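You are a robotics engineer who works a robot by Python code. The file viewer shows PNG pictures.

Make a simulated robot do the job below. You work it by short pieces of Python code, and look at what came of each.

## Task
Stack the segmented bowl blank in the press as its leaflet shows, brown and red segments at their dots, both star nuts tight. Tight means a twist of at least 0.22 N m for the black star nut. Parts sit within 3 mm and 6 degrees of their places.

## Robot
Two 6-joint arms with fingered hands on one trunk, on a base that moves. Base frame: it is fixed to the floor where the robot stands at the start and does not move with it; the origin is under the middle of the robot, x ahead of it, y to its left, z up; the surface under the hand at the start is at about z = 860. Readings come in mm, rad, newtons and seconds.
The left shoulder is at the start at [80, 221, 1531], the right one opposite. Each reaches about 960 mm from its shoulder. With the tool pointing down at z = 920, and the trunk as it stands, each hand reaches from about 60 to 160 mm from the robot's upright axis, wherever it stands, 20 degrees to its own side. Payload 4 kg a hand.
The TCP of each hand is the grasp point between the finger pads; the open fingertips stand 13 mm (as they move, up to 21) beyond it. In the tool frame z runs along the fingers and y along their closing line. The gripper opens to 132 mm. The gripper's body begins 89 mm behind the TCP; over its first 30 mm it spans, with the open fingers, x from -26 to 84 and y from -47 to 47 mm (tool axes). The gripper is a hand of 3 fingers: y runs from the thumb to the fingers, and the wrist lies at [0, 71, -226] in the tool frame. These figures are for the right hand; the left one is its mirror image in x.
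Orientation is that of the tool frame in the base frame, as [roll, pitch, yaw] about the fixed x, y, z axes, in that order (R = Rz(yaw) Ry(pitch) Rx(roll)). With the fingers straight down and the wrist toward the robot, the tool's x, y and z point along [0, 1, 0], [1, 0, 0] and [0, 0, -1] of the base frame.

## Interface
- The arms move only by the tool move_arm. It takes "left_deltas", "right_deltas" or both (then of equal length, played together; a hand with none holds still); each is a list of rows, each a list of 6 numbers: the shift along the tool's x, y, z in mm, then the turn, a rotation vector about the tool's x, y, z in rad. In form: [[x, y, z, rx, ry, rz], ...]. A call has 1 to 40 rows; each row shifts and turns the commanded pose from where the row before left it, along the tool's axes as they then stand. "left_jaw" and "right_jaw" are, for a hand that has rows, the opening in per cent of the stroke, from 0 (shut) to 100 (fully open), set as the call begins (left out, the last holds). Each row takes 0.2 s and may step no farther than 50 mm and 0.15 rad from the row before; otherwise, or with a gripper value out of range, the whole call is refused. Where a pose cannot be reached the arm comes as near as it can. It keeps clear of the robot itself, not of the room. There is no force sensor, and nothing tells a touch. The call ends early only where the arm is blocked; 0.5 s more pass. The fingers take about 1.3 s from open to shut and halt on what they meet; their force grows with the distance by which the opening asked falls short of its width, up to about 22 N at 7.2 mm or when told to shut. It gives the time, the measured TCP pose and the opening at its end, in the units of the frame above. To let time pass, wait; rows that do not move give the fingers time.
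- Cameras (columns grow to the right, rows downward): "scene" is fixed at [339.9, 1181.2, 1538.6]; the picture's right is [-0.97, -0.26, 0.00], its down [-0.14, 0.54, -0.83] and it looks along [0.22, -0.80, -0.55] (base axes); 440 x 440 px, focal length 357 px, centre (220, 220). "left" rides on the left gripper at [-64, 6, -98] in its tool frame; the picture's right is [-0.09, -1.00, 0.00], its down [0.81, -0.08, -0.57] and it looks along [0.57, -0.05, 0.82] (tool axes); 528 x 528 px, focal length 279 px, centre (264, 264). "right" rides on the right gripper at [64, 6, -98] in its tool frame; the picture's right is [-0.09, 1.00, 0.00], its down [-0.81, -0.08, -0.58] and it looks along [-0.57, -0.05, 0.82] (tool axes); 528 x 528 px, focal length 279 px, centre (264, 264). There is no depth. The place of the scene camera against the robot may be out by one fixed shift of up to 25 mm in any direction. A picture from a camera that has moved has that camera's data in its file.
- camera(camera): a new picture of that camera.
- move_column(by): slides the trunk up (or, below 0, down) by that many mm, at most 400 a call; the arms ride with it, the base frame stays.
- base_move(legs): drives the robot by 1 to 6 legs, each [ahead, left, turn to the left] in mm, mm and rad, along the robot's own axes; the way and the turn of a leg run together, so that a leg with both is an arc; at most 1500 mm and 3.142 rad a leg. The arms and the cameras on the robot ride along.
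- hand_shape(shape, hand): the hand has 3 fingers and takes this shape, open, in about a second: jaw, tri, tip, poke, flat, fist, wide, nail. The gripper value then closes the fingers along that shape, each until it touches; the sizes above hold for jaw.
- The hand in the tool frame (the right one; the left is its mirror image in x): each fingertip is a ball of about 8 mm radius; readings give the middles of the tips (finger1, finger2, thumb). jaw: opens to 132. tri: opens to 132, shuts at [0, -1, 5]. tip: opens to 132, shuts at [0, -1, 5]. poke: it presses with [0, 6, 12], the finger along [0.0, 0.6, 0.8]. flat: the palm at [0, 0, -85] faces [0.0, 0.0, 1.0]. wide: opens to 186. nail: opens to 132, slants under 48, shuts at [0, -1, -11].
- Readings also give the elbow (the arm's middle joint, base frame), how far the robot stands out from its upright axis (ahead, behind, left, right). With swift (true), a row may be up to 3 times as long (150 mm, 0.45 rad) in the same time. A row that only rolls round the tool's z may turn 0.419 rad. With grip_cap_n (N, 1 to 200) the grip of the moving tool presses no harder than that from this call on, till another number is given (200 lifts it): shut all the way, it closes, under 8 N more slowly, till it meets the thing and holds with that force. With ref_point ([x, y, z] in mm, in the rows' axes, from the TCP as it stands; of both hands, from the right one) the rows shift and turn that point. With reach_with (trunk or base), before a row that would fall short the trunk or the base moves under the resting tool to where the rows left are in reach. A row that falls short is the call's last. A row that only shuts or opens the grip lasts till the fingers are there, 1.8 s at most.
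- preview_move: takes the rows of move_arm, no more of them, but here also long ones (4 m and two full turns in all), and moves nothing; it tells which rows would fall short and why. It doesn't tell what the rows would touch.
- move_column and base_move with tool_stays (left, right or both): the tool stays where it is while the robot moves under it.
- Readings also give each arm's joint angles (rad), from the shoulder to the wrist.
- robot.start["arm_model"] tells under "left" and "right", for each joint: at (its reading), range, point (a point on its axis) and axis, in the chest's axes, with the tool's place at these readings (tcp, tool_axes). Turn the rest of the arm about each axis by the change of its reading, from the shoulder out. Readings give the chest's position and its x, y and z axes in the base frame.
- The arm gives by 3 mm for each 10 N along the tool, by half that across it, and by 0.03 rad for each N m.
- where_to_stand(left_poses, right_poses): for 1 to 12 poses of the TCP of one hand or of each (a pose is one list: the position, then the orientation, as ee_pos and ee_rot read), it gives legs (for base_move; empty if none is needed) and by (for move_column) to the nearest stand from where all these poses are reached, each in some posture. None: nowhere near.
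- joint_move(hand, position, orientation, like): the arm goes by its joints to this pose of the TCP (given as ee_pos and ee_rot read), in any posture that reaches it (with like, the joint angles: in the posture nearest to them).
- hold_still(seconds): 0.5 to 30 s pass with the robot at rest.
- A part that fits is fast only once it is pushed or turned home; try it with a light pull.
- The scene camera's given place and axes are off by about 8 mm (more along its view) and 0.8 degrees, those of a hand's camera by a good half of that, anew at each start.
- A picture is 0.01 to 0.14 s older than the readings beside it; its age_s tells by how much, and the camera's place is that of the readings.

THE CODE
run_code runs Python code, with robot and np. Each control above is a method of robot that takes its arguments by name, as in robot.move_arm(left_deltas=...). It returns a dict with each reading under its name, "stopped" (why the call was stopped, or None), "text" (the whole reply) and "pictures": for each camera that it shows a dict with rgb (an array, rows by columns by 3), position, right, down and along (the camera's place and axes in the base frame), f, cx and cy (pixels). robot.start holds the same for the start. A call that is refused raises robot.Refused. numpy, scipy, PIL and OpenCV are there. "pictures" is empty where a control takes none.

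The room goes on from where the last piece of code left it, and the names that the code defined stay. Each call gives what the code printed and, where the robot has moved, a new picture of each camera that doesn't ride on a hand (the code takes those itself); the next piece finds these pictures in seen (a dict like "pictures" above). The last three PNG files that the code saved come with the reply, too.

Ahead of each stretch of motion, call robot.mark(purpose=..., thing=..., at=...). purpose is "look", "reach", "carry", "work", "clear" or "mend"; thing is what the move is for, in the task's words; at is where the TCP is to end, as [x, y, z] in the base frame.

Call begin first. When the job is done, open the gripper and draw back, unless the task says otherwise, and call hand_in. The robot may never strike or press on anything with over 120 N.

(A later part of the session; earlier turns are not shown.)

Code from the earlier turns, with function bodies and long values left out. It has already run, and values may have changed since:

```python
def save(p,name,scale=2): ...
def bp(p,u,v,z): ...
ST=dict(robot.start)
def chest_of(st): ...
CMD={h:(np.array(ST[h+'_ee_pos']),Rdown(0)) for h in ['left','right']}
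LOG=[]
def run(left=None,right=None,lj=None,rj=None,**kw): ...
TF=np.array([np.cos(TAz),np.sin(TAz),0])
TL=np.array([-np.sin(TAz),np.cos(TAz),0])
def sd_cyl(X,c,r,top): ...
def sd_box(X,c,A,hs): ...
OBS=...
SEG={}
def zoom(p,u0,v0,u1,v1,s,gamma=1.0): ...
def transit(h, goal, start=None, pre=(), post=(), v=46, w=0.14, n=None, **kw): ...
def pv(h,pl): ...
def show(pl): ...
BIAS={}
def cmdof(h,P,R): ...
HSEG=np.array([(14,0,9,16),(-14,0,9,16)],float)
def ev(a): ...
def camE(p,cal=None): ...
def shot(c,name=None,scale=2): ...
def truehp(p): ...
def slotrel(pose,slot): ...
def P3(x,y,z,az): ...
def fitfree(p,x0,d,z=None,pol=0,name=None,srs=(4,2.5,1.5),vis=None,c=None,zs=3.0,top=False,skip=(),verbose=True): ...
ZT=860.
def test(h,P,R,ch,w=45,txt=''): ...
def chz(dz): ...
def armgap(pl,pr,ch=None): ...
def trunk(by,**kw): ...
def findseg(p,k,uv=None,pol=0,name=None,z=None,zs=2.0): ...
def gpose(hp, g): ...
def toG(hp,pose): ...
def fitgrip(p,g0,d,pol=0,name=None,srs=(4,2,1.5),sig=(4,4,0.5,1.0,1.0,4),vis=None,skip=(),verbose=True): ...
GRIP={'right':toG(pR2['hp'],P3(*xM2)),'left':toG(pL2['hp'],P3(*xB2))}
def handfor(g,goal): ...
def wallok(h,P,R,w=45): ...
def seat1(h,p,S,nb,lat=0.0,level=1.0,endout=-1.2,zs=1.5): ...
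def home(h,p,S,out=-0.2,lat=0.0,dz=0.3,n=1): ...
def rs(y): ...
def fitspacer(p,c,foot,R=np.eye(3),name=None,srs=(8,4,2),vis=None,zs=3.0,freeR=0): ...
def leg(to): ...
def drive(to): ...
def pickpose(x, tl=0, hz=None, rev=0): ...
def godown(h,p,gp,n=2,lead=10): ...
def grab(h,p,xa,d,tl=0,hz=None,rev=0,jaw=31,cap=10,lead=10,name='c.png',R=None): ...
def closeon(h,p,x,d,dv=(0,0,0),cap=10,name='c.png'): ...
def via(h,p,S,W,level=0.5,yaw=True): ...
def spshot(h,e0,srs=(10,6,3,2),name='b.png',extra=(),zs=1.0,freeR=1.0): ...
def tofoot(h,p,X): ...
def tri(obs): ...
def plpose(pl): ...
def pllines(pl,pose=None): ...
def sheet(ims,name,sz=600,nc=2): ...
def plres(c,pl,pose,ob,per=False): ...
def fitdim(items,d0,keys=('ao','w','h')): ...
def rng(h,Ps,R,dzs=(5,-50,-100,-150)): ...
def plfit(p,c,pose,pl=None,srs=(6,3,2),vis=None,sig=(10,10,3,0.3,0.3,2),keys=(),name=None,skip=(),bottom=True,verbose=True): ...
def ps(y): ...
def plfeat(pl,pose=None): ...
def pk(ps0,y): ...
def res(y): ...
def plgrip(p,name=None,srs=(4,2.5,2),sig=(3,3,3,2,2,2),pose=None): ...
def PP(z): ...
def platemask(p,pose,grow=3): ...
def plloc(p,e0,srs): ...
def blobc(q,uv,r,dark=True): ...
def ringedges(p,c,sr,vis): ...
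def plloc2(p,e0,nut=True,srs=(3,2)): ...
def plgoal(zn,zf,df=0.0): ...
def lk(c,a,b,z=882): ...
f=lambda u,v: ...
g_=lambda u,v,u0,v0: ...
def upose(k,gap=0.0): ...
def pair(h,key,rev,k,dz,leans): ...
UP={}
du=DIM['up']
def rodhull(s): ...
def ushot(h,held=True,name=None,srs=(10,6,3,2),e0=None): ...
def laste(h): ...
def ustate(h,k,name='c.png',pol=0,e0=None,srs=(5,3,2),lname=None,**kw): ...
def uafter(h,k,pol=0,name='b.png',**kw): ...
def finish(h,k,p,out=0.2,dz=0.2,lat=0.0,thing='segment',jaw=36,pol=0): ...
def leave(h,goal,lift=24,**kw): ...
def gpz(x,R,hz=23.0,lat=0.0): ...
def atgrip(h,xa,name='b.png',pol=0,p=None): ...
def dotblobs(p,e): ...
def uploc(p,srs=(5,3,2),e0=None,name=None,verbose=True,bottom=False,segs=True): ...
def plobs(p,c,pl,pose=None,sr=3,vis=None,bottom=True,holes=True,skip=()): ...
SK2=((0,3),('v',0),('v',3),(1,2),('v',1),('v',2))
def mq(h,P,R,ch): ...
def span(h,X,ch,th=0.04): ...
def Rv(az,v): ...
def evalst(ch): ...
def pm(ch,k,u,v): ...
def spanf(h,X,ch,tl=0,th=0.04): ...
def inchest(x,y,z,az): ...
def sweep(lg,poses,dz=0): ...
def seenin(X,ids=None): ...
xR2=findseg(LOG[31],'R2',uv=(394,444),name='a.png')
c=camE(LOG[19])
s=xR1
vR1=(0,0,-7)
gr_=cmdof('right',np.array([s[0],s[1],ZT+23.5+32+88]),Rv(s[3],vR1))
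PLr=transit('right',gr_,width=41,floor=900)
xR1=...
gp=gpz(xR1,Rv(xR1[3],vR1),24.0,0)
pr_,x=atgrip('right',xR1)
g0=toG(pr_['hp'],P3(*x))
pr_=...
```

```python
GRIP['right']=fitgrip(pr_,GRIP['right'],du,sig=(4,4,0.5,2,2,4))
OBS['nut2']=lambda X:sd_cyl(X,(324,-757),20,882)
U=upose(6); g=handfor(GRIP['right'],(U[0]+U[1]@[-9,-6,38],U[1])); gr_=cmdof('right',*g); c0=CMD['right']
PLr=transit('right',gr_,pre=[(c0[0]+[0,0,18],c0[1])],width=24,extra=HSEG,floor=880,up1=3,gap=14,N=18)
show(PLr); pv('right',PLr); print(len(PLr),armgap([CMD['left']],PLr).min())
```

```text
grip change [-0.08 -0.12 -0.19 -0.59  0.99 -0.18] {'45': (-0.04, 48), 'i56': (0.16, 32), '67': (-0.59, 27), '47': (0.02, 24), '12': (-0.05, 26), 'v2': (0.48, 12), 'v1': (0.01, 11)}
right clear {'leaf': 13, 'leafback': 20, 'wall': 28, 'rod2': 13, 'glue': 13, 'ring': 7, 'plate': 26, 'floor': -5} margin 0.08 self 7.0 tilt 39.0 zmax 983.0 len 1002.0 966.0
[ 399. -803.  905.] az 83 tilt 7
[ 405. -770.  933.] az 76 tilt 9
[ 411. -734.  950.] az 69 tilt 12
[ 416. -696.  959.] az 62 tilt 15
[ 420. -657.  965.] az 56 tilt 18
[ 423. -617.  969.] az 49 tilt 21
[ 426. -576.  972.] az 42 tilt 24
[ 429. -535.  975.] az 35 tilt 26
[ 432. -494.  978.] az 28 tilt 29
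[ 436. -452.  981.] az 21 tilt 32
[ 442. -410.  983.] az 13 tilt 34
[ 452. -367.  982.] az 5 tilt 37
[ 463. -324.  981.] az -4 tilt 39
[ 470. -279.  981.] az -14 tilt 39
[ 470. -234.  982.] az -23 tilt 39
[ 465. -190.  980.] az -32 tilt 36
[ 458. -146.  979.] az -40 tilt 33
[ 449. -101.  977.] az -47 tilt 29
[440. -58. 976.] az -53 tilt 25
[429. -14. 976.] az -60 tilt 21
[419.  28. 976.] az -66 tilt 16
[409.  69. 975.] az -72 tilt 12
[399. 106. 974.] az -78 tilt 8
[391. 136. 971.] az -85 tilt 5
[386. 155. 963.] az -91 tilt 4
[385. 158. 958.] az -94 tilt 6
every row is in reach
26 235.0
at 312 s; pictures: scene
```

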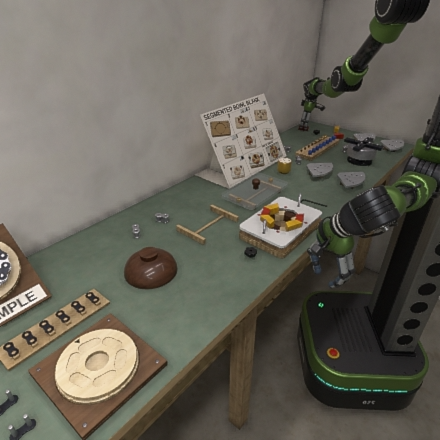

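```python
robot.mark(purpose='carry',thing='red segment',at=[float(x) for x in handfor(GRIP['right'],U)[0]])
run(right=PLr)
pr_=ushot('right',True,'a.png',e0=np.array([0,0,-1,0,0,0.])); GRIP['right']=fitgrip(pr_,GRIP['right'],du,name='c.png',sig=(4,4,0.5,1.5,1.5,4))
print(slotrel(gpose(truehp(pr_),GRIP['right']),upose(6)))
```

```text
right t 318.7 pos [388.3 155.3 959.2] err [ 3.2 -2.8  1.3] rot err deg [ 0.01 -0.11 -0.22] w 21.0 stopped None
locate 167 [-1.9  -0.43 -0.07 -0.08 -0.27 -0.11] dots [0, 1, 3] [-0.  -0.9 -0.  -0.1  0.4 -0.5] {'t0': (0.05, 64), 't2': (0.06, 47), 't3': (-0.02, 21), 'ot2': (-0.17, 15), 'ot6': (-1.77, 8), 'd0': (0.04, 21), 'd1': (-0.3, 24)}
grip change [ 0.35 -0.15 -0.84 -0.32 -0.55 -0.21] {'45': (-0.13, 44), 'i56': (0.07, 32), '67': (-0.47, 26), '47': (0.03, 24), '12': (-0.1, 26), 'v2': (0.15, 12), 'v1': (-0.4, 11)}
[-6.87 -4.13 35.21 -0.01 -0.62 -0.57]
at 319 s; pictures: scene, a.png, c.png
```

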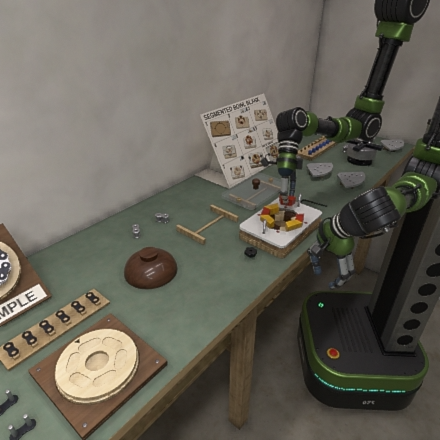

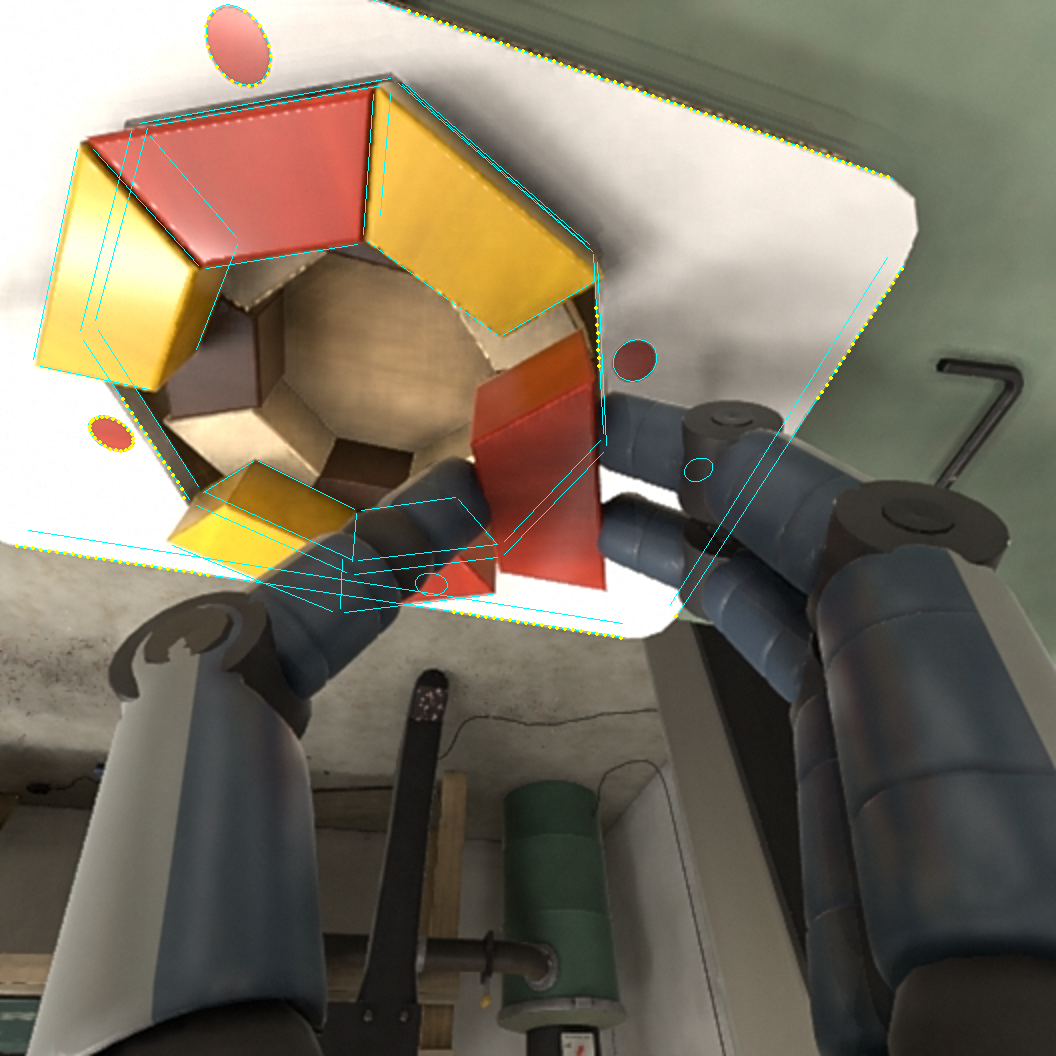

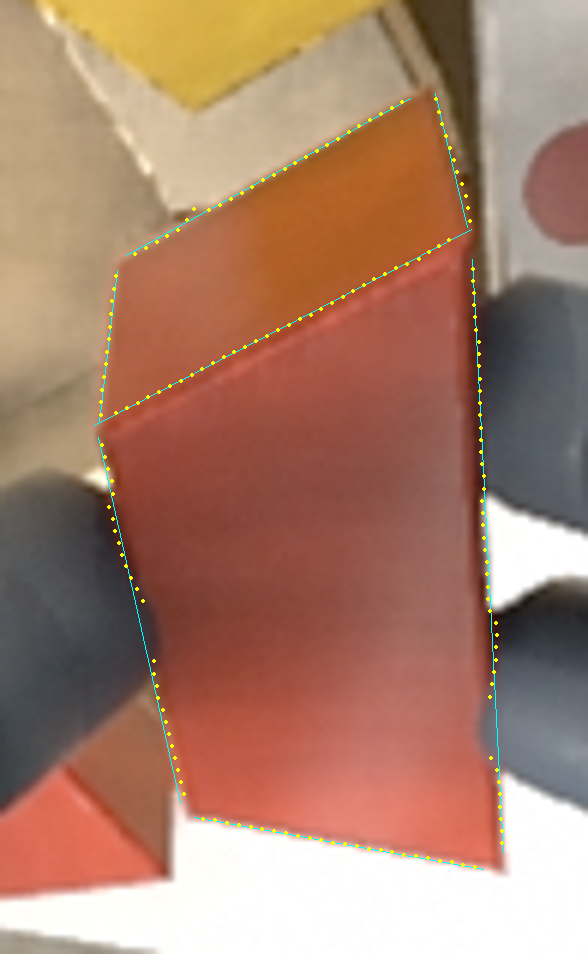

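```python
S=upose(6); run(right=seat1('right',pr_,S,1,lat=0.3,level=0.5,zs=3.0)); pr_=ustate('right',6,name='c.png',lname='a.png',skip=SK2,sig=(4,4,0.5,0.5,0.5,4))
```

```text
from [-6.87 -4.13 35.21 -0.01 -0.62 -0.57] rows 6
right t 320.4 pos [390.9 149.4 928.8] err [ 2.1 -2.8  3.4] rot err deg [ 0.23  0.16 -0.32] w 21.0 stopped None
locate 168 [-1.43  1.17  0.14 -0.2  -0.37 -0.11] dots [0, 1] [ 0.2 -2.7 -0.3 -0.5] {'t0': (0.06, 91), 't2': (0.18, 28), 't3': (-0.05, 20), 'ot2': (-0.25, 12), 'ot5': (-0.31, 8), 'd0': (-0.03, 24), 'd1': (-0.17, 21)}
grip change [ 0.02 -0.27 -0.11  0.06  0.11  0.1 ] {'45': (-0.05, 44), 'i56': (-0.0, 32), '67': (-0.15, 27), '47': (-0.01, 23)}
  in slot 6 out,lat,z,tilts,yaw [-1.36 -0.14  4.17 -0.06 -0.13  0.04]
at 320 s; pictures: scene, a.png, c.png
```

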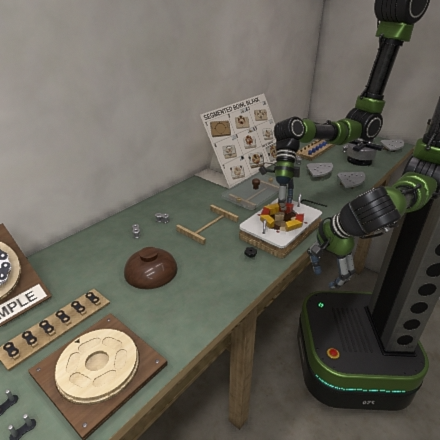

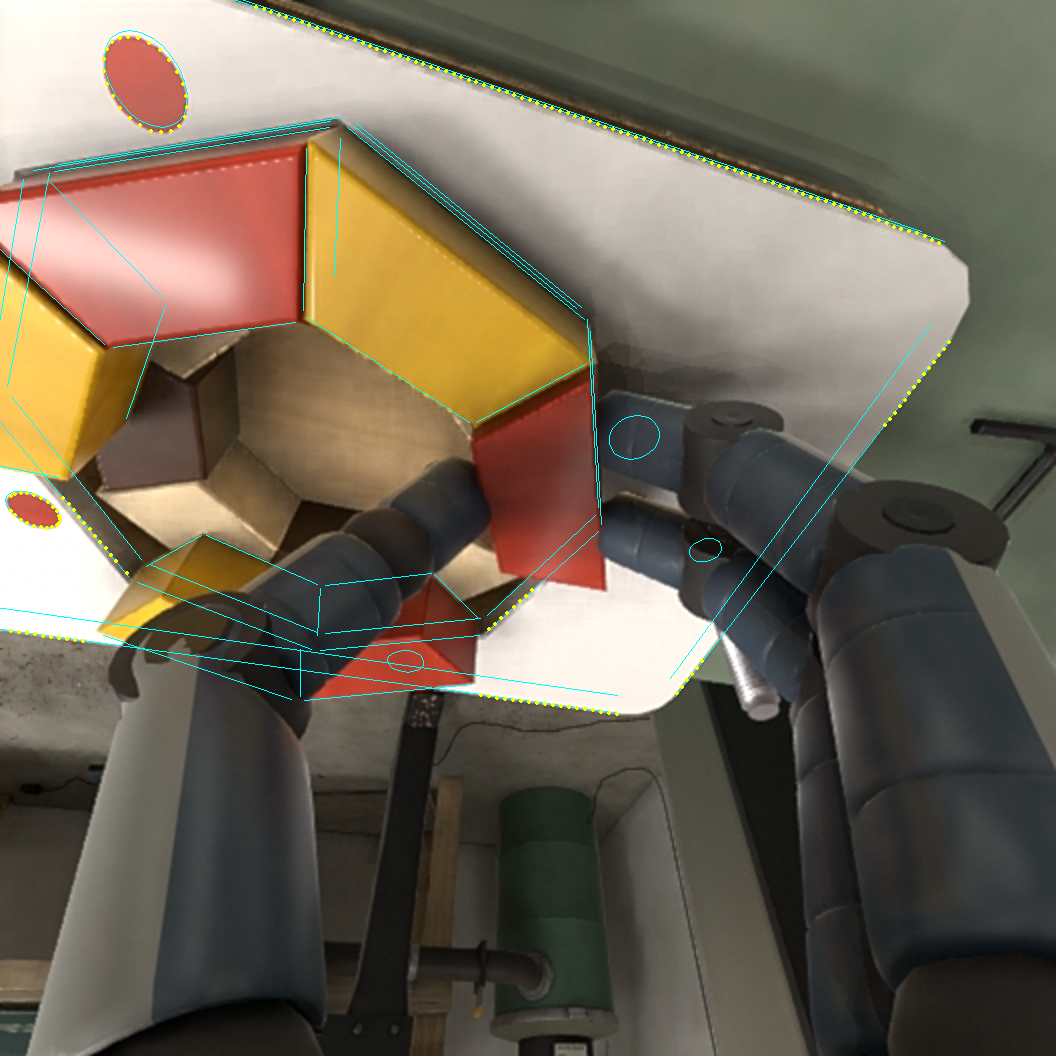

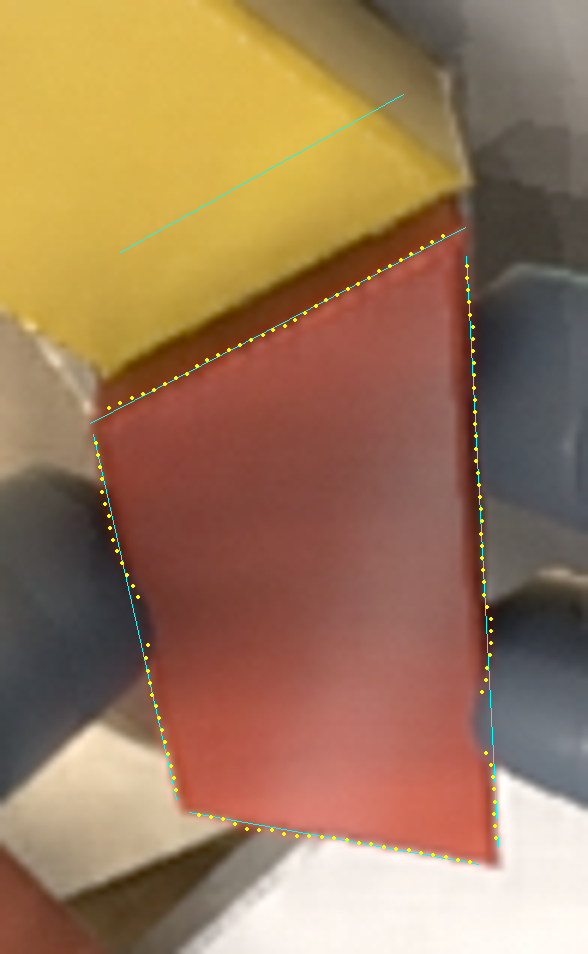

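```python
e_=pr_['e'].copy(); _pl1=plobs
def plobs(p,c,pl,pose=None,sr=3,vis=None,bottom=True,holes=True,skip=()): return _pl1(p,c,pl,pose,sr,vis,bottom,holes,tuple(skip)+tuple(XSK))
XSK=['t0']; uploc(pr_,(3,2),np.r_[e_[:3],0,0,0]); print(slotrel(gpose(truehp(pr_),GRIP['right']),S))
XSK=[]; uploc(pr_,(2,1.5)); print(slotrel(gpose(truehp(pr_),GRIP['right']),S))
def finish(h,k,p,out=0.2,dz=0.2,lat=0.0,thing='segment',jaw=36,pol=0,n=1,mino=-0.75,**kw):
    S=upose(k); run(**{h:home(h,p,S,out=out,dz=dz,lat=lat,n=n)})
    p=ustate(h,k,name='c.png',pol=pol,sig=(4,4,0.5,0.5,0.5,4),**kw); r0=slotrel(gpose(truehp(p),GRIP[h]),S)
    if r0[0]>mino and r0[2]<1.3 and abs(r0[1])<1.0 and abs(r0[3:]).max()<2.5:
        robot.mark(purpose='clear',thing=thing,at=[float(x) for x in handfor(GRIP[h],S)[0]])
        run(**{h:[CMD[h]],h[0]+'j':jaw/(1.86 if ST[h+'_shape']=='wide' else 1.32)})
        return uafter(h,k,pol=pol,**kw),True
    print('NOT released'); return p,False
pr_,ok=finish('right',6,pr_,out=0.2,dz=0.3,lat=0.3,thing='red segment',skip=SK2)
```

```text
locate 168 [-0.77  0.62  0.2  -0.04 -0.24 -0.11] dots [0, 1] [0.  0.1 0.3 0.1] {'t2': (0.1, 28), 't3': (0.02, 20), 'ot2': (-0.27, 11), 'ot5': (-0.23, 8), 'd0': (-0.01, 24), 'd1': (-0.23, 21)}
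[-0.9   0.48  4.23 -0.19  0.03  0.04]
locate 168 [-0.82  0.64  0.2  -0.03 -0.26 -0.17] dots [0, 1] [-0.   0.1  0.4  0.1] {'t0': (0.23, 8), 't2': (0.11, 28), 't3': (0.04, 20), 'ot2': (-0.17, 13), 'ot5': (-0.29, 8), 'd0': (0.02, 24), 'd1': (-0.24, 21)}
[-0.93  0.44  4.23 -0.18  0.04 -0.01]
right t 321.0 pos [392.1 147.6 924.9] err [ 3.4 -3.4  3.5] rot err deg [ 0.06  0.17 -0.3 ] w 19.4 stopped None
locate 169 [-1.3   0.22 -0.35 -0.19 -0.38 -0.07] dots [0, 1] [ 0.9 -3.  -2.  -1.4] {'t0': (0.04, 92), 't2': (0.18, 25), 't3': (-0.05, 20), 'ot2': (-0.07, 14), 'ot5': (-0.32, 8)}
grip change [-0.01 -0.1  -0.24  0.4   0.2  -0.1 ] {'45': (-0.02, 44), 'i56': (-0.18, 32), '67': (-0.02, 27), '47': (0.63, 23)}
  in slot 6 out,lat,z,tilts,yaw [ 0.13 -0.42  0.55  0.41  0.03 -0.02]
right t 322.3 pos [392.1 147.3 924.7] err [ 3.4 -3.7  3.3] rot err deg [ 0.11  0.11 -0.31] w 36.6 stopped None
locate 170 [-0.55 -0.53 -0.43  0.08 -0.19 -0.11] dots [0, 1, 3] [ 0.2  0.4 -1.8 -0.9  2.3 -1. ] {'t0': (-0.05, 20), 't2': (0.06, 27), 't3': (0.06, 16), 'ot2': (-0.1, 14), 'ot5': (-0.16, 9), 'd0': (0.05, 24)}
seg [391.55 150.07 899.51 -92.37] {'45': (-0.07, 49), 'i56': (0.2, 32), '67': (-0.52, 27), '47': (-0.45, 23)}
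  placed 6 [ 0.26  1.52 -0.09  0.    0.   -0.11]
at 322 s; pictures: scene, c.png, b.png
```

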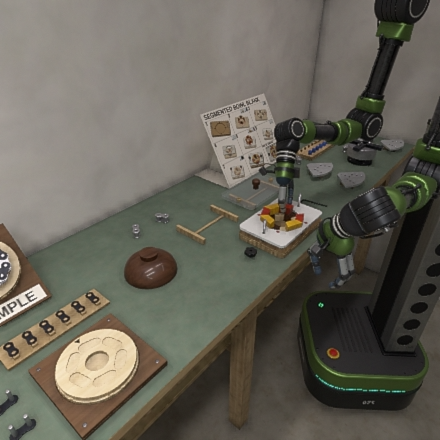

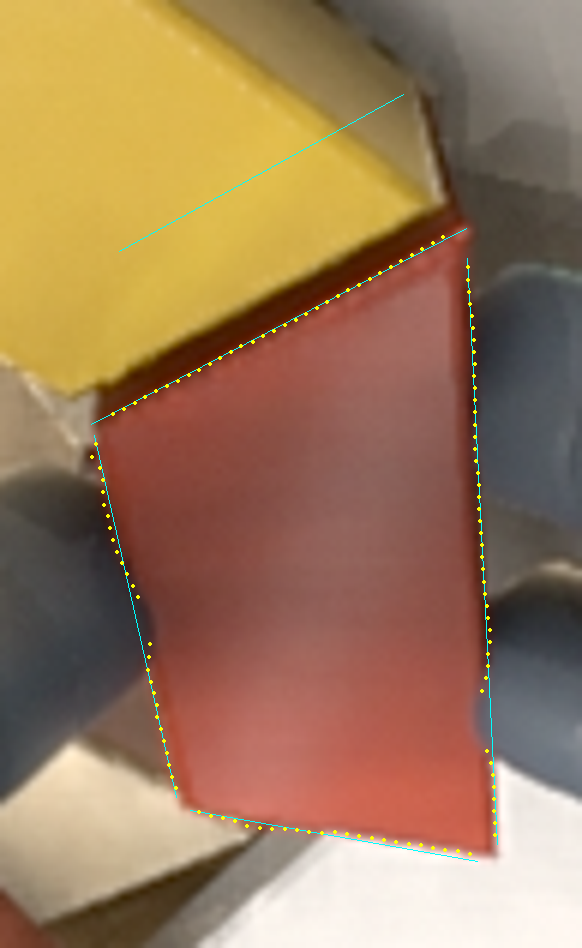

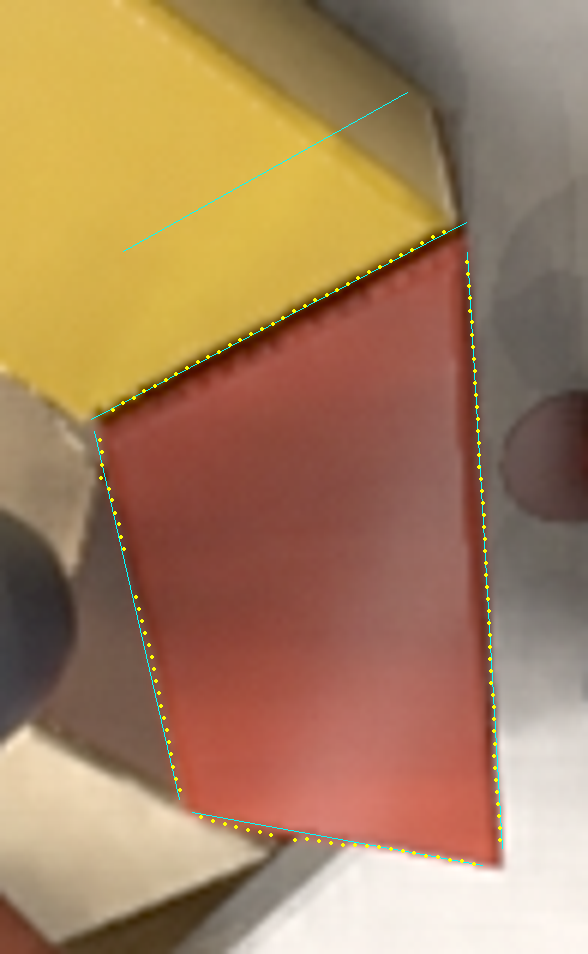

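```python
uploc(pr_,(2,1.5),None,'a.png'); save(LOG[169],'b.png',2); zoom(pr_,150,60,350,330,4,0.9).save('c.png')
```

```text
locate 170 [-0.53 -0.55 -0.43  0.08 -0.19 -0.08] dots [0, 1, 3] [ 0.2  0.4 -1.9 -1.   2.3 -0.9] {'t0': (-0.04, 57), 't2': (0.05, 27), 't3': (0.04, 16), 'ot2': (-0.11, 14), 'ot5': (-0.12, 9), 'd0': (0.05, 24)}
at 322 s; pictures: a.png, b.png, c.png
```

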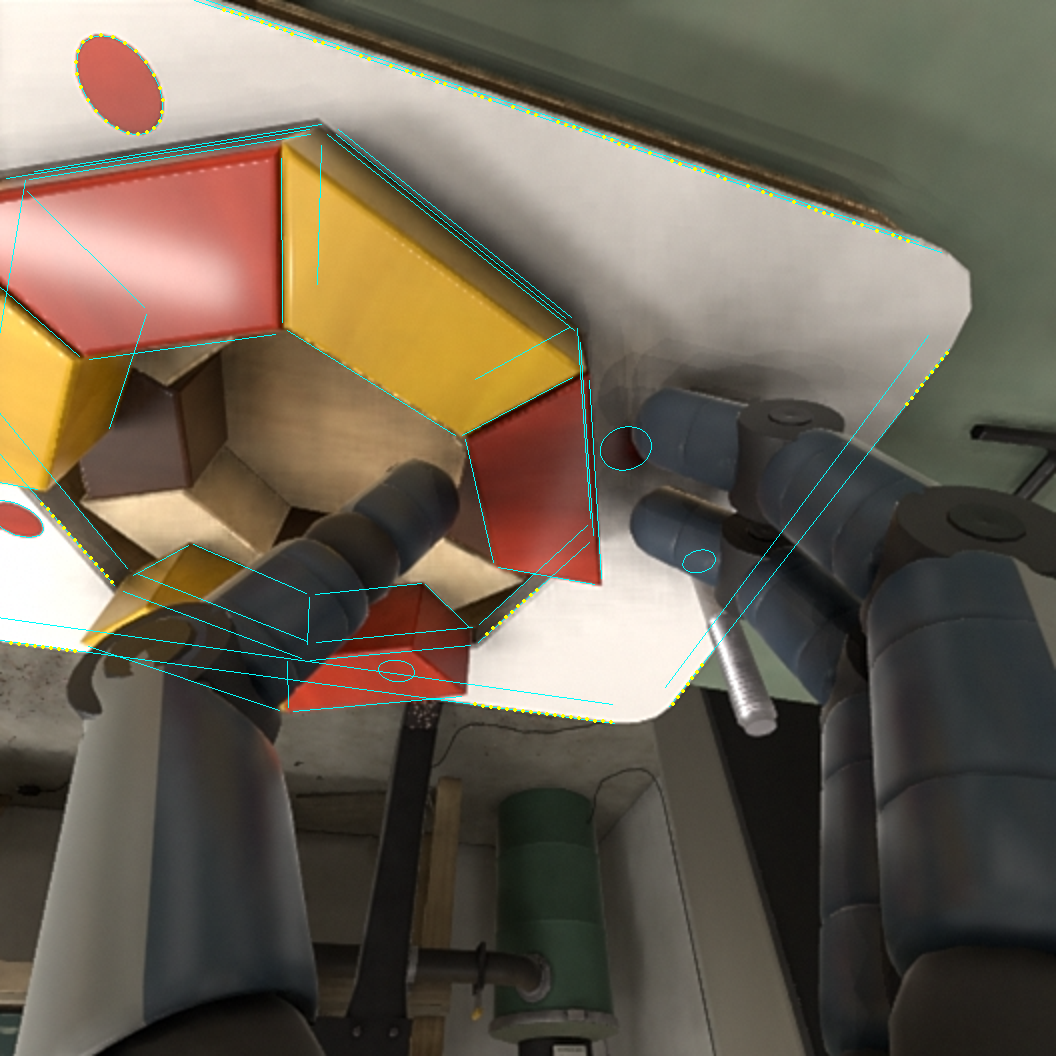

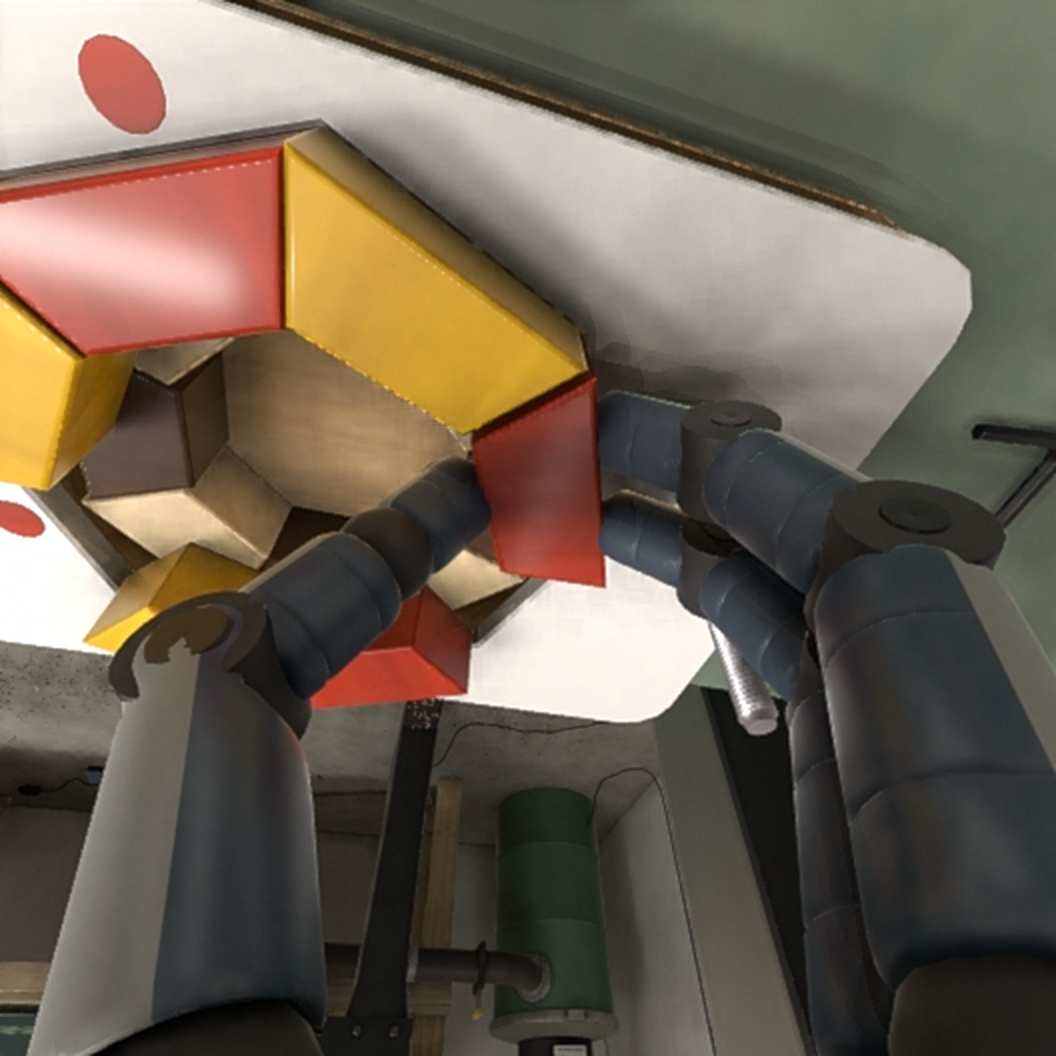

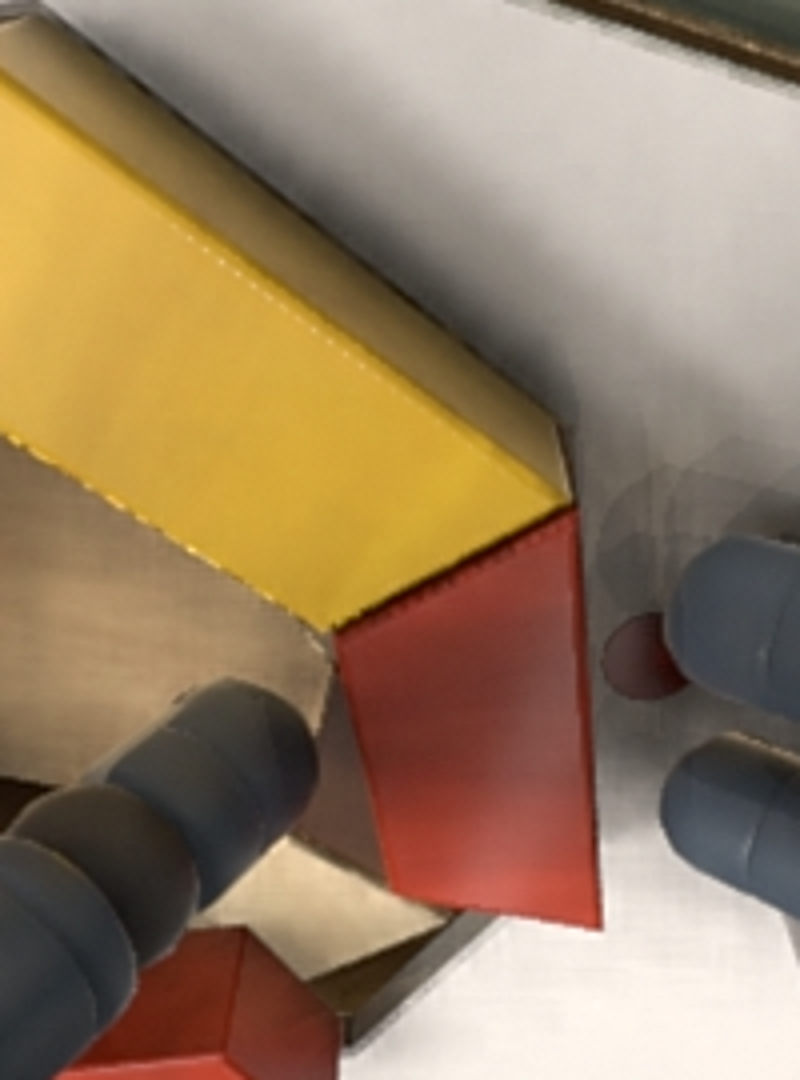

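```python
UP[6]=(upose(6)[0]+upose(6)[1]@[0.1,0.8,0],upose(6)[1])
s=xR2; vR2=(0,-13,0); gr_=cmdof('right',gpz(s,Rv(s[3],vR2),21.5+36)[0],Rv(s[3],vR2))
PLr=leave('right',gr_,26,width=41,floor=897,up1=5,gap=13,N=18); show(PLr); pv('right',PLr)
```

```text
right clear {'rod2': 11, 'glue': 14, 'ring': 10, 'plate': 28, 'board': 20, 'floor': 0} margin 0.19 self 8.0 tilt 19.0 zmax 974.0 len 918.0 891.0
[389. 151. 947.] az -94 tilt 6
[390. 129. 951.] az -97 tilt 7
[391.  85. 956.] az -104 tilt 9
[392.  40. 959.] az -110 tilt 11
[392.  -4. 963.] az -117 tilt 12
[390. -49. 966.] az -124 tilt 14
[388. -93. 969.] az -131 tilt 16
[ 385. -138.  971.] az -138 tilt 17
[ 381. -182.  973.] az -145 tilt 18
[ 375. -226.  974.] az -152 tilt 18
[ 368. -270.  974.] az -159 tilt 19
[ 357. -314.  972.] az -167 tilt 18
[ 345. -356.  969.] az -174 tilt 17
[ 332. -399.  966.] az 178 tilt 17
[ 318. -441.  963.] az 171 tilt 16
[ 304. -484.  961.] az 164 tilt 15
[ 289. -526.  959.] az 157 tilt 14
[ 274. -568.  957.] az 150 tilt 13
[ 259. -609.  955.] az 143 tilt 13
[ 243. -651.  952.] az 136 tilt 12
[ 228. -691.  946.] az 128 tilt 12
[ 218. -718.  930.] az 121 tilt 13
[ 216. -723.  915.] az 117 tilt 13
every row is in reach
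at 322 s; pictures: scene
```

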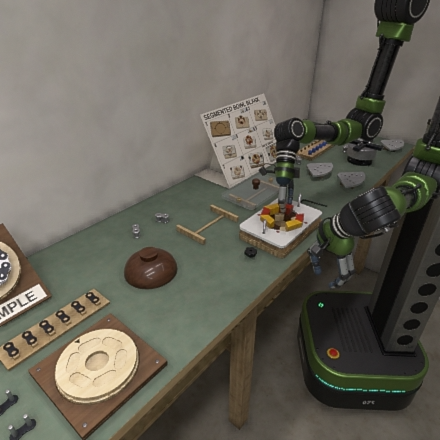

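```python
robot.mark(purpose='reach',thing='red segment',at=[float(s[0]),float(s[1]),ZT+22])
run(right=PLr,rj=41/1.32); pr_=shot('right','a.png'); xR2=findseg(pr_,'R2',name='b.png')
```

```text
right t 328.1 pos [ 214.9 -725.7  912.9] err [-0.7 -3.1 -2.3] rot err deg [ 0.06 -0.16 -0.1 ] w 41.7 stopped None
seg [ 214.85 -726.2   859.49  117.04] {'45': (-0.05, 46), 'i56': (0.39, 26), '47': (-0.05, 20), '12': (-0.08, 22), 'v1': (-0.04, 7), '23': (-0.98, 6), 'v3': (-0.72, 6)}
at 328 s; pictures: scene, a.png, b.png
```

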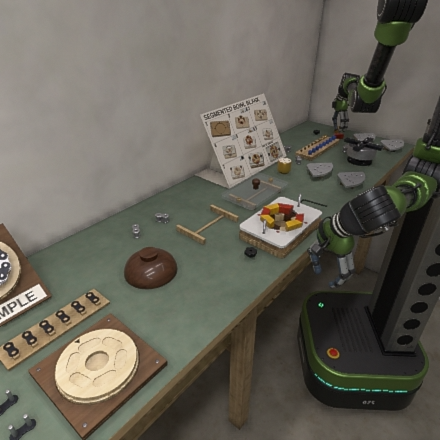

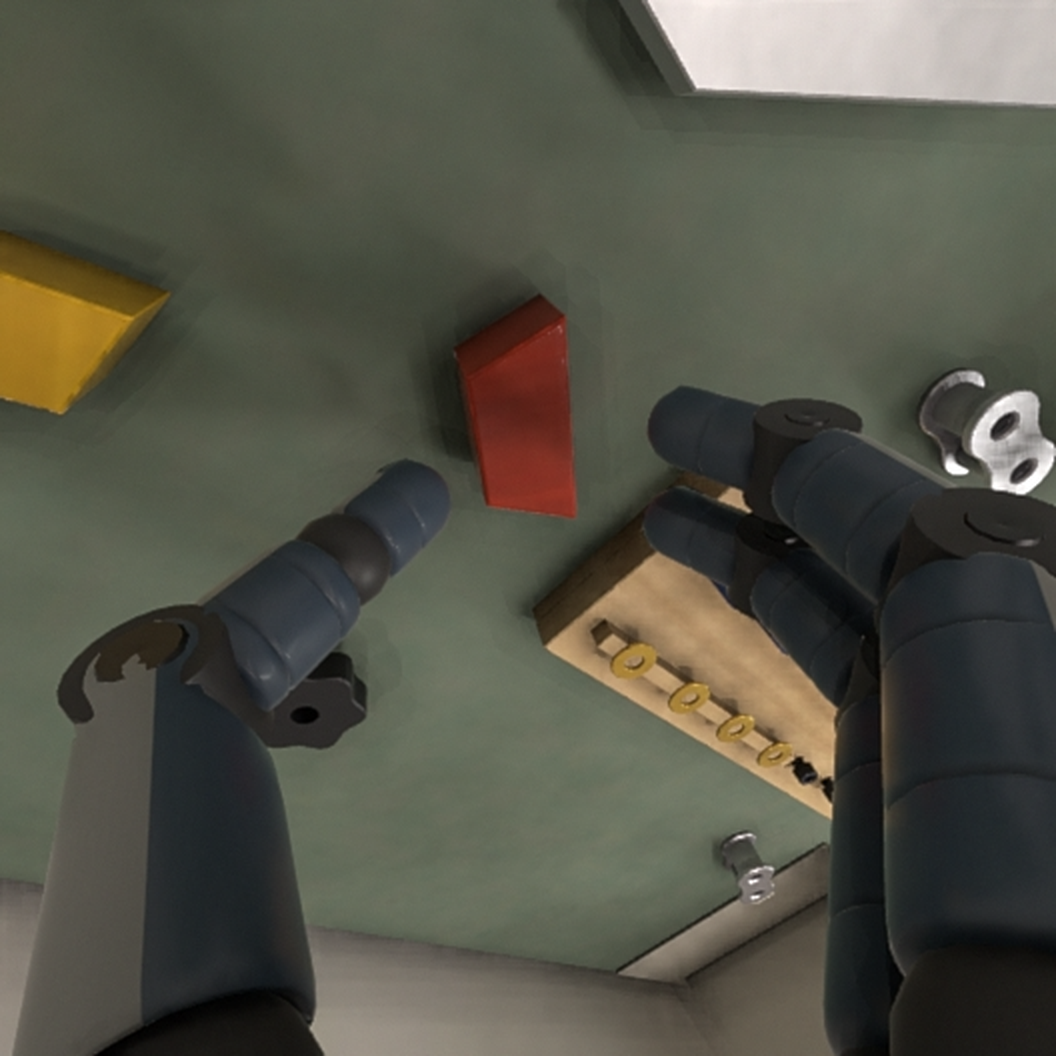

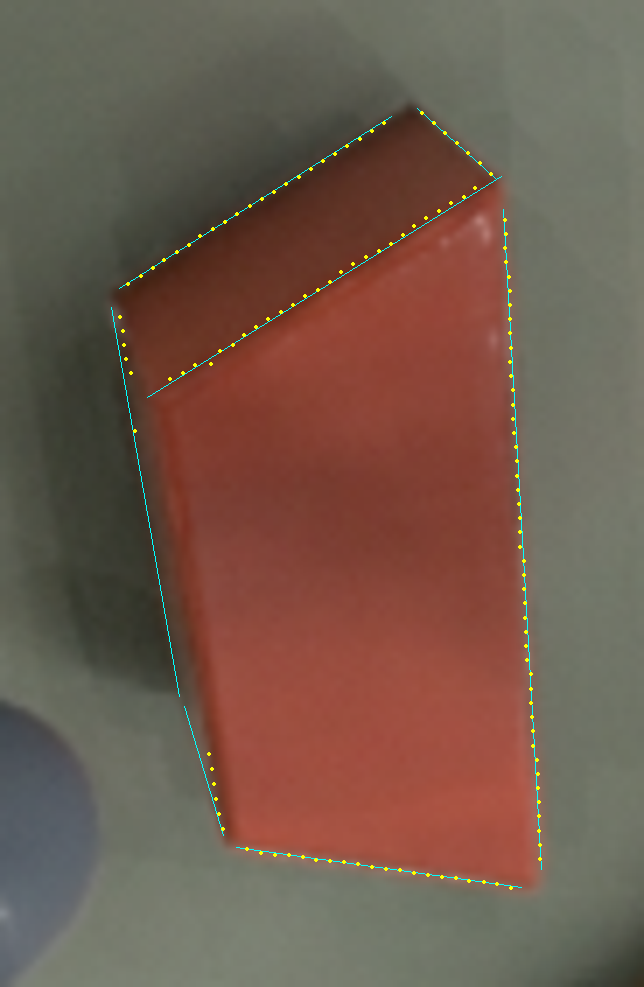

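```python
c=camE(pr_); print([((bp(c,u_/2,v_/2,876)@TF).round(),(bp(c,u_/2,v_/2,876)@TL).round()) for u_,v_ in ((548,648),(640,565))]); N2=bp(c,305/2,715/2,880.5); print('N2',N2.round(1))
xY1=fitfree(pr_,np.array([224,-830,175.]),du,859.5,name='a.png',srs=(14,8,4,2),pol=0)
gp=gpz(xR2,Rv(xR2[3],vR2),21.7,0); test('right',*gp,chest_of(ST),41)
run(right=godown('right',pr_,gp,n=2,lead=10))
pr_,x=atgrip('right',xR2)
```

```text
[(np.float64(554.0), np.float64(-499.0)), (np.float64(512.0), np.float64(-501.0))]
N2 [ 322.8 -759.2  880.5]
seg [ 222.13 -834.49  859.26  175.49] {'i45': (0.04, 32), '67': (-0.04, 12), 'i47': (0.46, 27), '01': (-0.01, 40), '03': (-0.15, 22), 'v3': (-0.41, 12)}
 right margin 0.22 q [ 1.64  0.36 -0.    1.2   0.16 -1.12  2.79] self 203.0 {'board': 8}
right t 329.1 pos [ 211.  -725.3  886.5] err [-3.5 -1.3  1.7] rot err deg [ 0.2   0.11 -0.46] w 41.7 stopped None
seg [ 212.84 -725.2   860.22  116.85] {'45': (-0.09, 50), 'i56': (-0.44, 32), '47': (-0.03, 22), '12': (0.08, 26), 'v1': (-0.18, 10), '23': (-0.07, 27), 'v3': (-0.65, 8)}
tips in segment frame (out,lat,z) [[29.7, 14.3, 26.6], [28.3, -10.5, 26.8], [-27.3, 1.7, 15.5]] yaw -0.18 grip [-1.87 -6.09 24.31]
at 329 s; pictures: scene, a.png, b.png
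```

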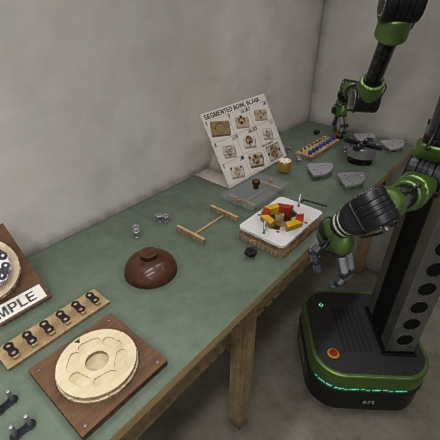

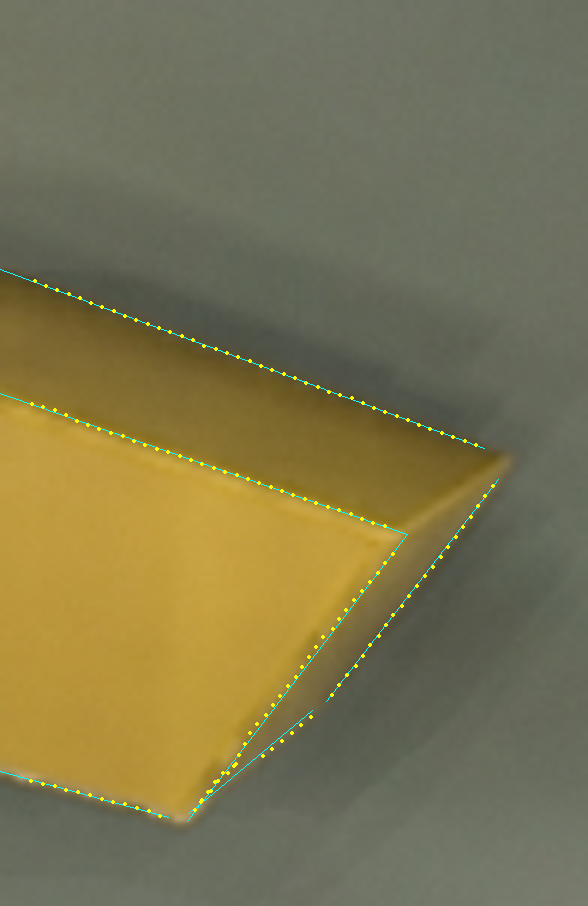

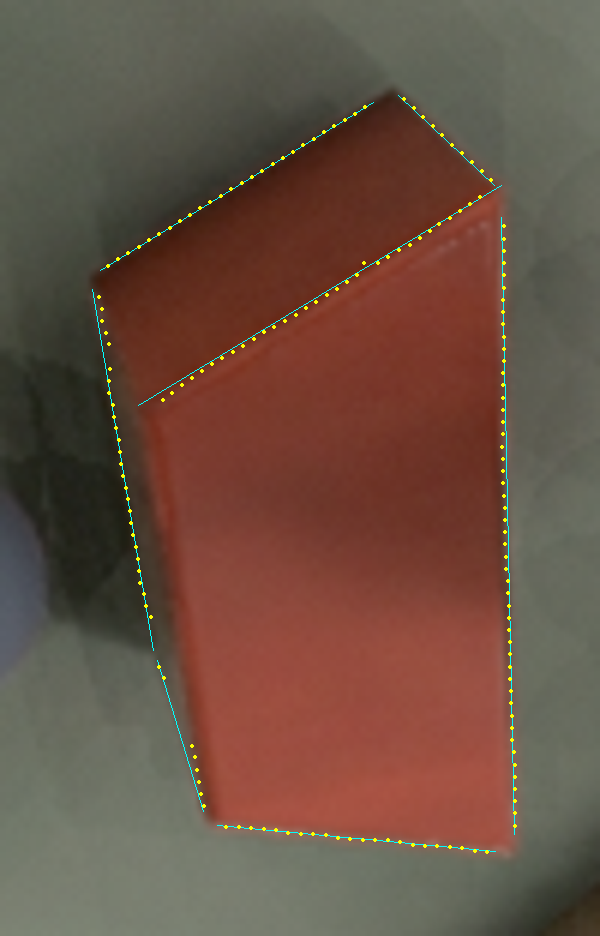

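```python
SEG['Y1']=xY1[[0,1,3]]
dv=np.array([0,0,-4.7])+ev(x[3]+90)*(-1.6)+ev(x[3])*(-0.5)
c0=CMD['right']; run(right=[(c0[0]+dv,c0[1])]); pr_,x=atgrip('right',x)
T=np.array(ST['right_fingertips'])@pr_['hp'][1].T+pr_['hp'][0]; zm=(T[:2,2].mean()+T[2,2])/2-x[2]; print(zm)
if 14.8<zm<18: pr_=closeon('right',pr_,x,du); print(ST['right_gripper_width'])
```

```text
right t 329.8 pos [ 214.4 -726.4  880.6] err [-1.8 -2.7  0.5] rot err deg [ 0.09  0.06 -0.52] w 41.7 stopped None
seg [ 215.34 -725.1   860.65  117.26] {'45': (-0.06, 52), 'i56': (-0.62, 34), '47': (0.0, 23), '12': (0.06, 27), 'v1': (-0.36, 11), '23': (0.02, 28), 'v3': (-0.08, 9)}
tips in segment frame (out,lat,z) [[28.5, 12.5, 22.2], [26.8, -12.3, 22.4], [-28.6, 0.3, 11.1]] yaw -0.58 grip [-0.32 -3.76 20.38]
16.707598776327586
right t 331.3 pos [ 214.8 -726.1  880.6] err [-1.4 -2.4  0.5] rot err deg [ 0.09  0.06 -0.52] w 22.9 stopped None
grip change [-1.69  0.33  0.23 -0.08 -0.56 -2.55] {'45': (-0.11, 53), 'i56': (-0.13, 34), '47': (-0.13, 23), '12': (-0.0, 27), 'v1': (-0.37, 11), '23': (-1.17, 10), 'v3': (-0.38, 7)}
[-0.03 -5.19 19.8 ]
22.9
at 331 s; pictures: scene, b.png, c.png
```

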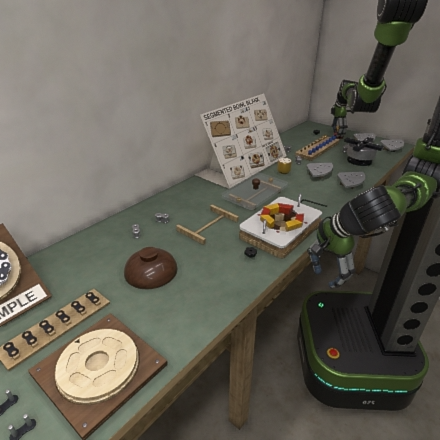

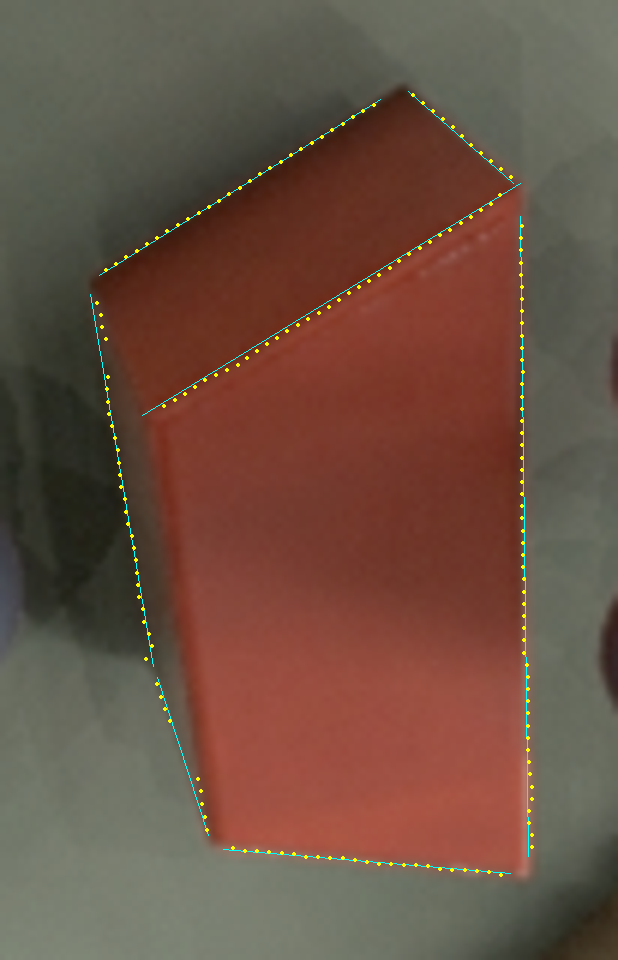

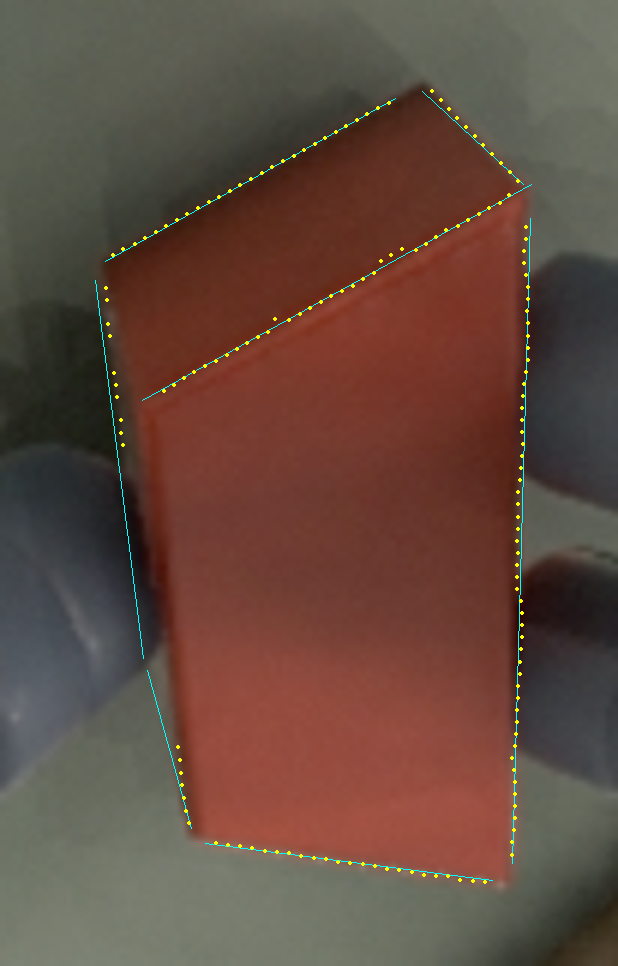

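```python
U=upose(2); robot.mark(purpose='carry',thing='red segment',at=[float(x_) for x_ in handfor(GRIP['right'],U)[0]])
trunk(92); pr_=shot('right'); GRIP['right']=fitgrip(pr_,GRIP['right'],du,sig=(4,4,1,2,4,4),name='c.png')
g=handfor(GRIP['right'],(U[0]+U[1]@[7,0,35],U[1])); gr_=cmdof('right',*g); ch=chest_of(ST)
print(GRIP['right'][0].round(2)); test('right',*gr_,ch,24); test('right',*cmdof('right',*handfor(GRIP['right'],U)),ch,24); show([gr_])
PLr=transit('right',gr_,width=24,extra=HSEG,floor=897,up1=3,gap=14,N=18); show(PLr); pv('right',PLr); print(len(PLr),armgap([CMD['left']],PLr).min())
```

```text
trunk [-0.6  1.5 92.8] None [-837.0, 3.0]
left t 333.0 pos [ 251.1  478.8 1029.3] err [ 2.7 -7.5  2.3] rot err deg [-0.02 -0.03 -0.37] w 34.6 stopped None
right t 333.0 pos [ 215.3 -726.5  972.1] err [-0.9 -2.8 -0. ] rot err deg [ 0.09  0.06 -0.52] w 22.8 stopped None
grip change [ 0.02  0.56  0.57  0.47 -4.82  0.94] {'45': (0.02, 53), 'i56': (0.08, 34), '47': (-0.15, 24), '12': (0.04, 27), 'v1': (0.59, 8), '23': (-0.45, 30), 'v3': (-0.11, 13)}
[ 0.63 -3.62 19.52]
 right margin 0.2 q [-0.87  0.65  0.    0.65 -0.24 -1.81 -0.46] self 211.0 {'rod1': 13, 'ring': 12}
 right margin -0.03 q [-0.86  0.75  0.    0.36 -0.24 -1.62 -0.42] self 228.0 {'rod1': 12, 'press': 20, 'ring': -23, 'plate': -4}
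[395. 268. 951.] az 89 tilt 8
right clear {'rod1': 13, 'rod2': 12, 'glue': 13, 'ring': 2, 'plate': 21, 'board': 25, 'floor': 26} margin 0.07 self 7.0 tilt 22.0 zmax 977.0 len 1043.0 1007.0
[ 220. -713.  971.] az 121 tilt 13
[ 229. -690.  969.] az 129 tilt 14
[ 237. -667.  967.] az 137 tilt 15
[ 245. -644.  965.] az 145 tilt 15
[ 253. -620.  963.] az 153 tilt 16
[ 261. -597.  961.] az 161 tilt 16
[ 269. -573.  959.] az 170 tilt 16
[ 277. -549.  957.] az 178 tilt 16
[ 284. -526.  956.] az -174 tilt 16
[ 292. -502.  954.] az -166 tilt 16
[ 299. -479.  953.] az -158 tilt 16
[ 306. -455.  952.] az -150 tilt 16
[ 313. -432.  951.] az -142 tilt 15
[ 320. -408.  950.] az -134 tilt 15
[ 326. -384.  950.] az -125 tilt 14
[ 332. -361.  950.] az -118 tilt 13
[ 339. -337.  950.] az -110 tilt 13
[ 344. -313.  950.] az -102 tilt 12
[ 350. -289.  950.] az -94 tilt 11
[ 355. -264.  950.] az -86 tilt 10
[ 359. -239.  951.] az -78 tilt 9
[ 364. -214.  952.] az -70 tilt 7
[ 368. -189.  952.] az -63 tilt 7
[ 373. -164.  953.] az -55 tilt 6
[ 378. -138.  954.] az -48 tilt 7
[ 382. -113.  954.] az -40 tilt 8
[387. -86. 955.] az -32 tilt 9
[391. -60. 956.] az -25 tilt 11
[395. -32. 957.] az -17 tilt 12
[398.  -5. 957.] az -10 tilt 14
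[401.  23. 958.] az -2 tilt 16
[404.  52. 960.] az 6 tilt 18
[406.  81. 961.] az 14 tilt 19
[407. 110. 963.] az 22 tilt 20
[408. 139. 965.] az 30 tilt 21
[407. 167. 967.] az 38 tilt 22
[406. 194. 970.] az 46 tilt 22
[403. 219. 972.] az 55 tilt 21
[400. 240. 976.] az 63 tilt 19
[397. 256. 977.] az 71 tilt 17
[396. 267. 973.] az 78 tilt 13
[395. 270. 961.] az 85 tilt 10
[395. 268. 951.] az 89 tilt 8
every row is in reach
43 130.0
at 333 s; pictures: scene, c.png
```

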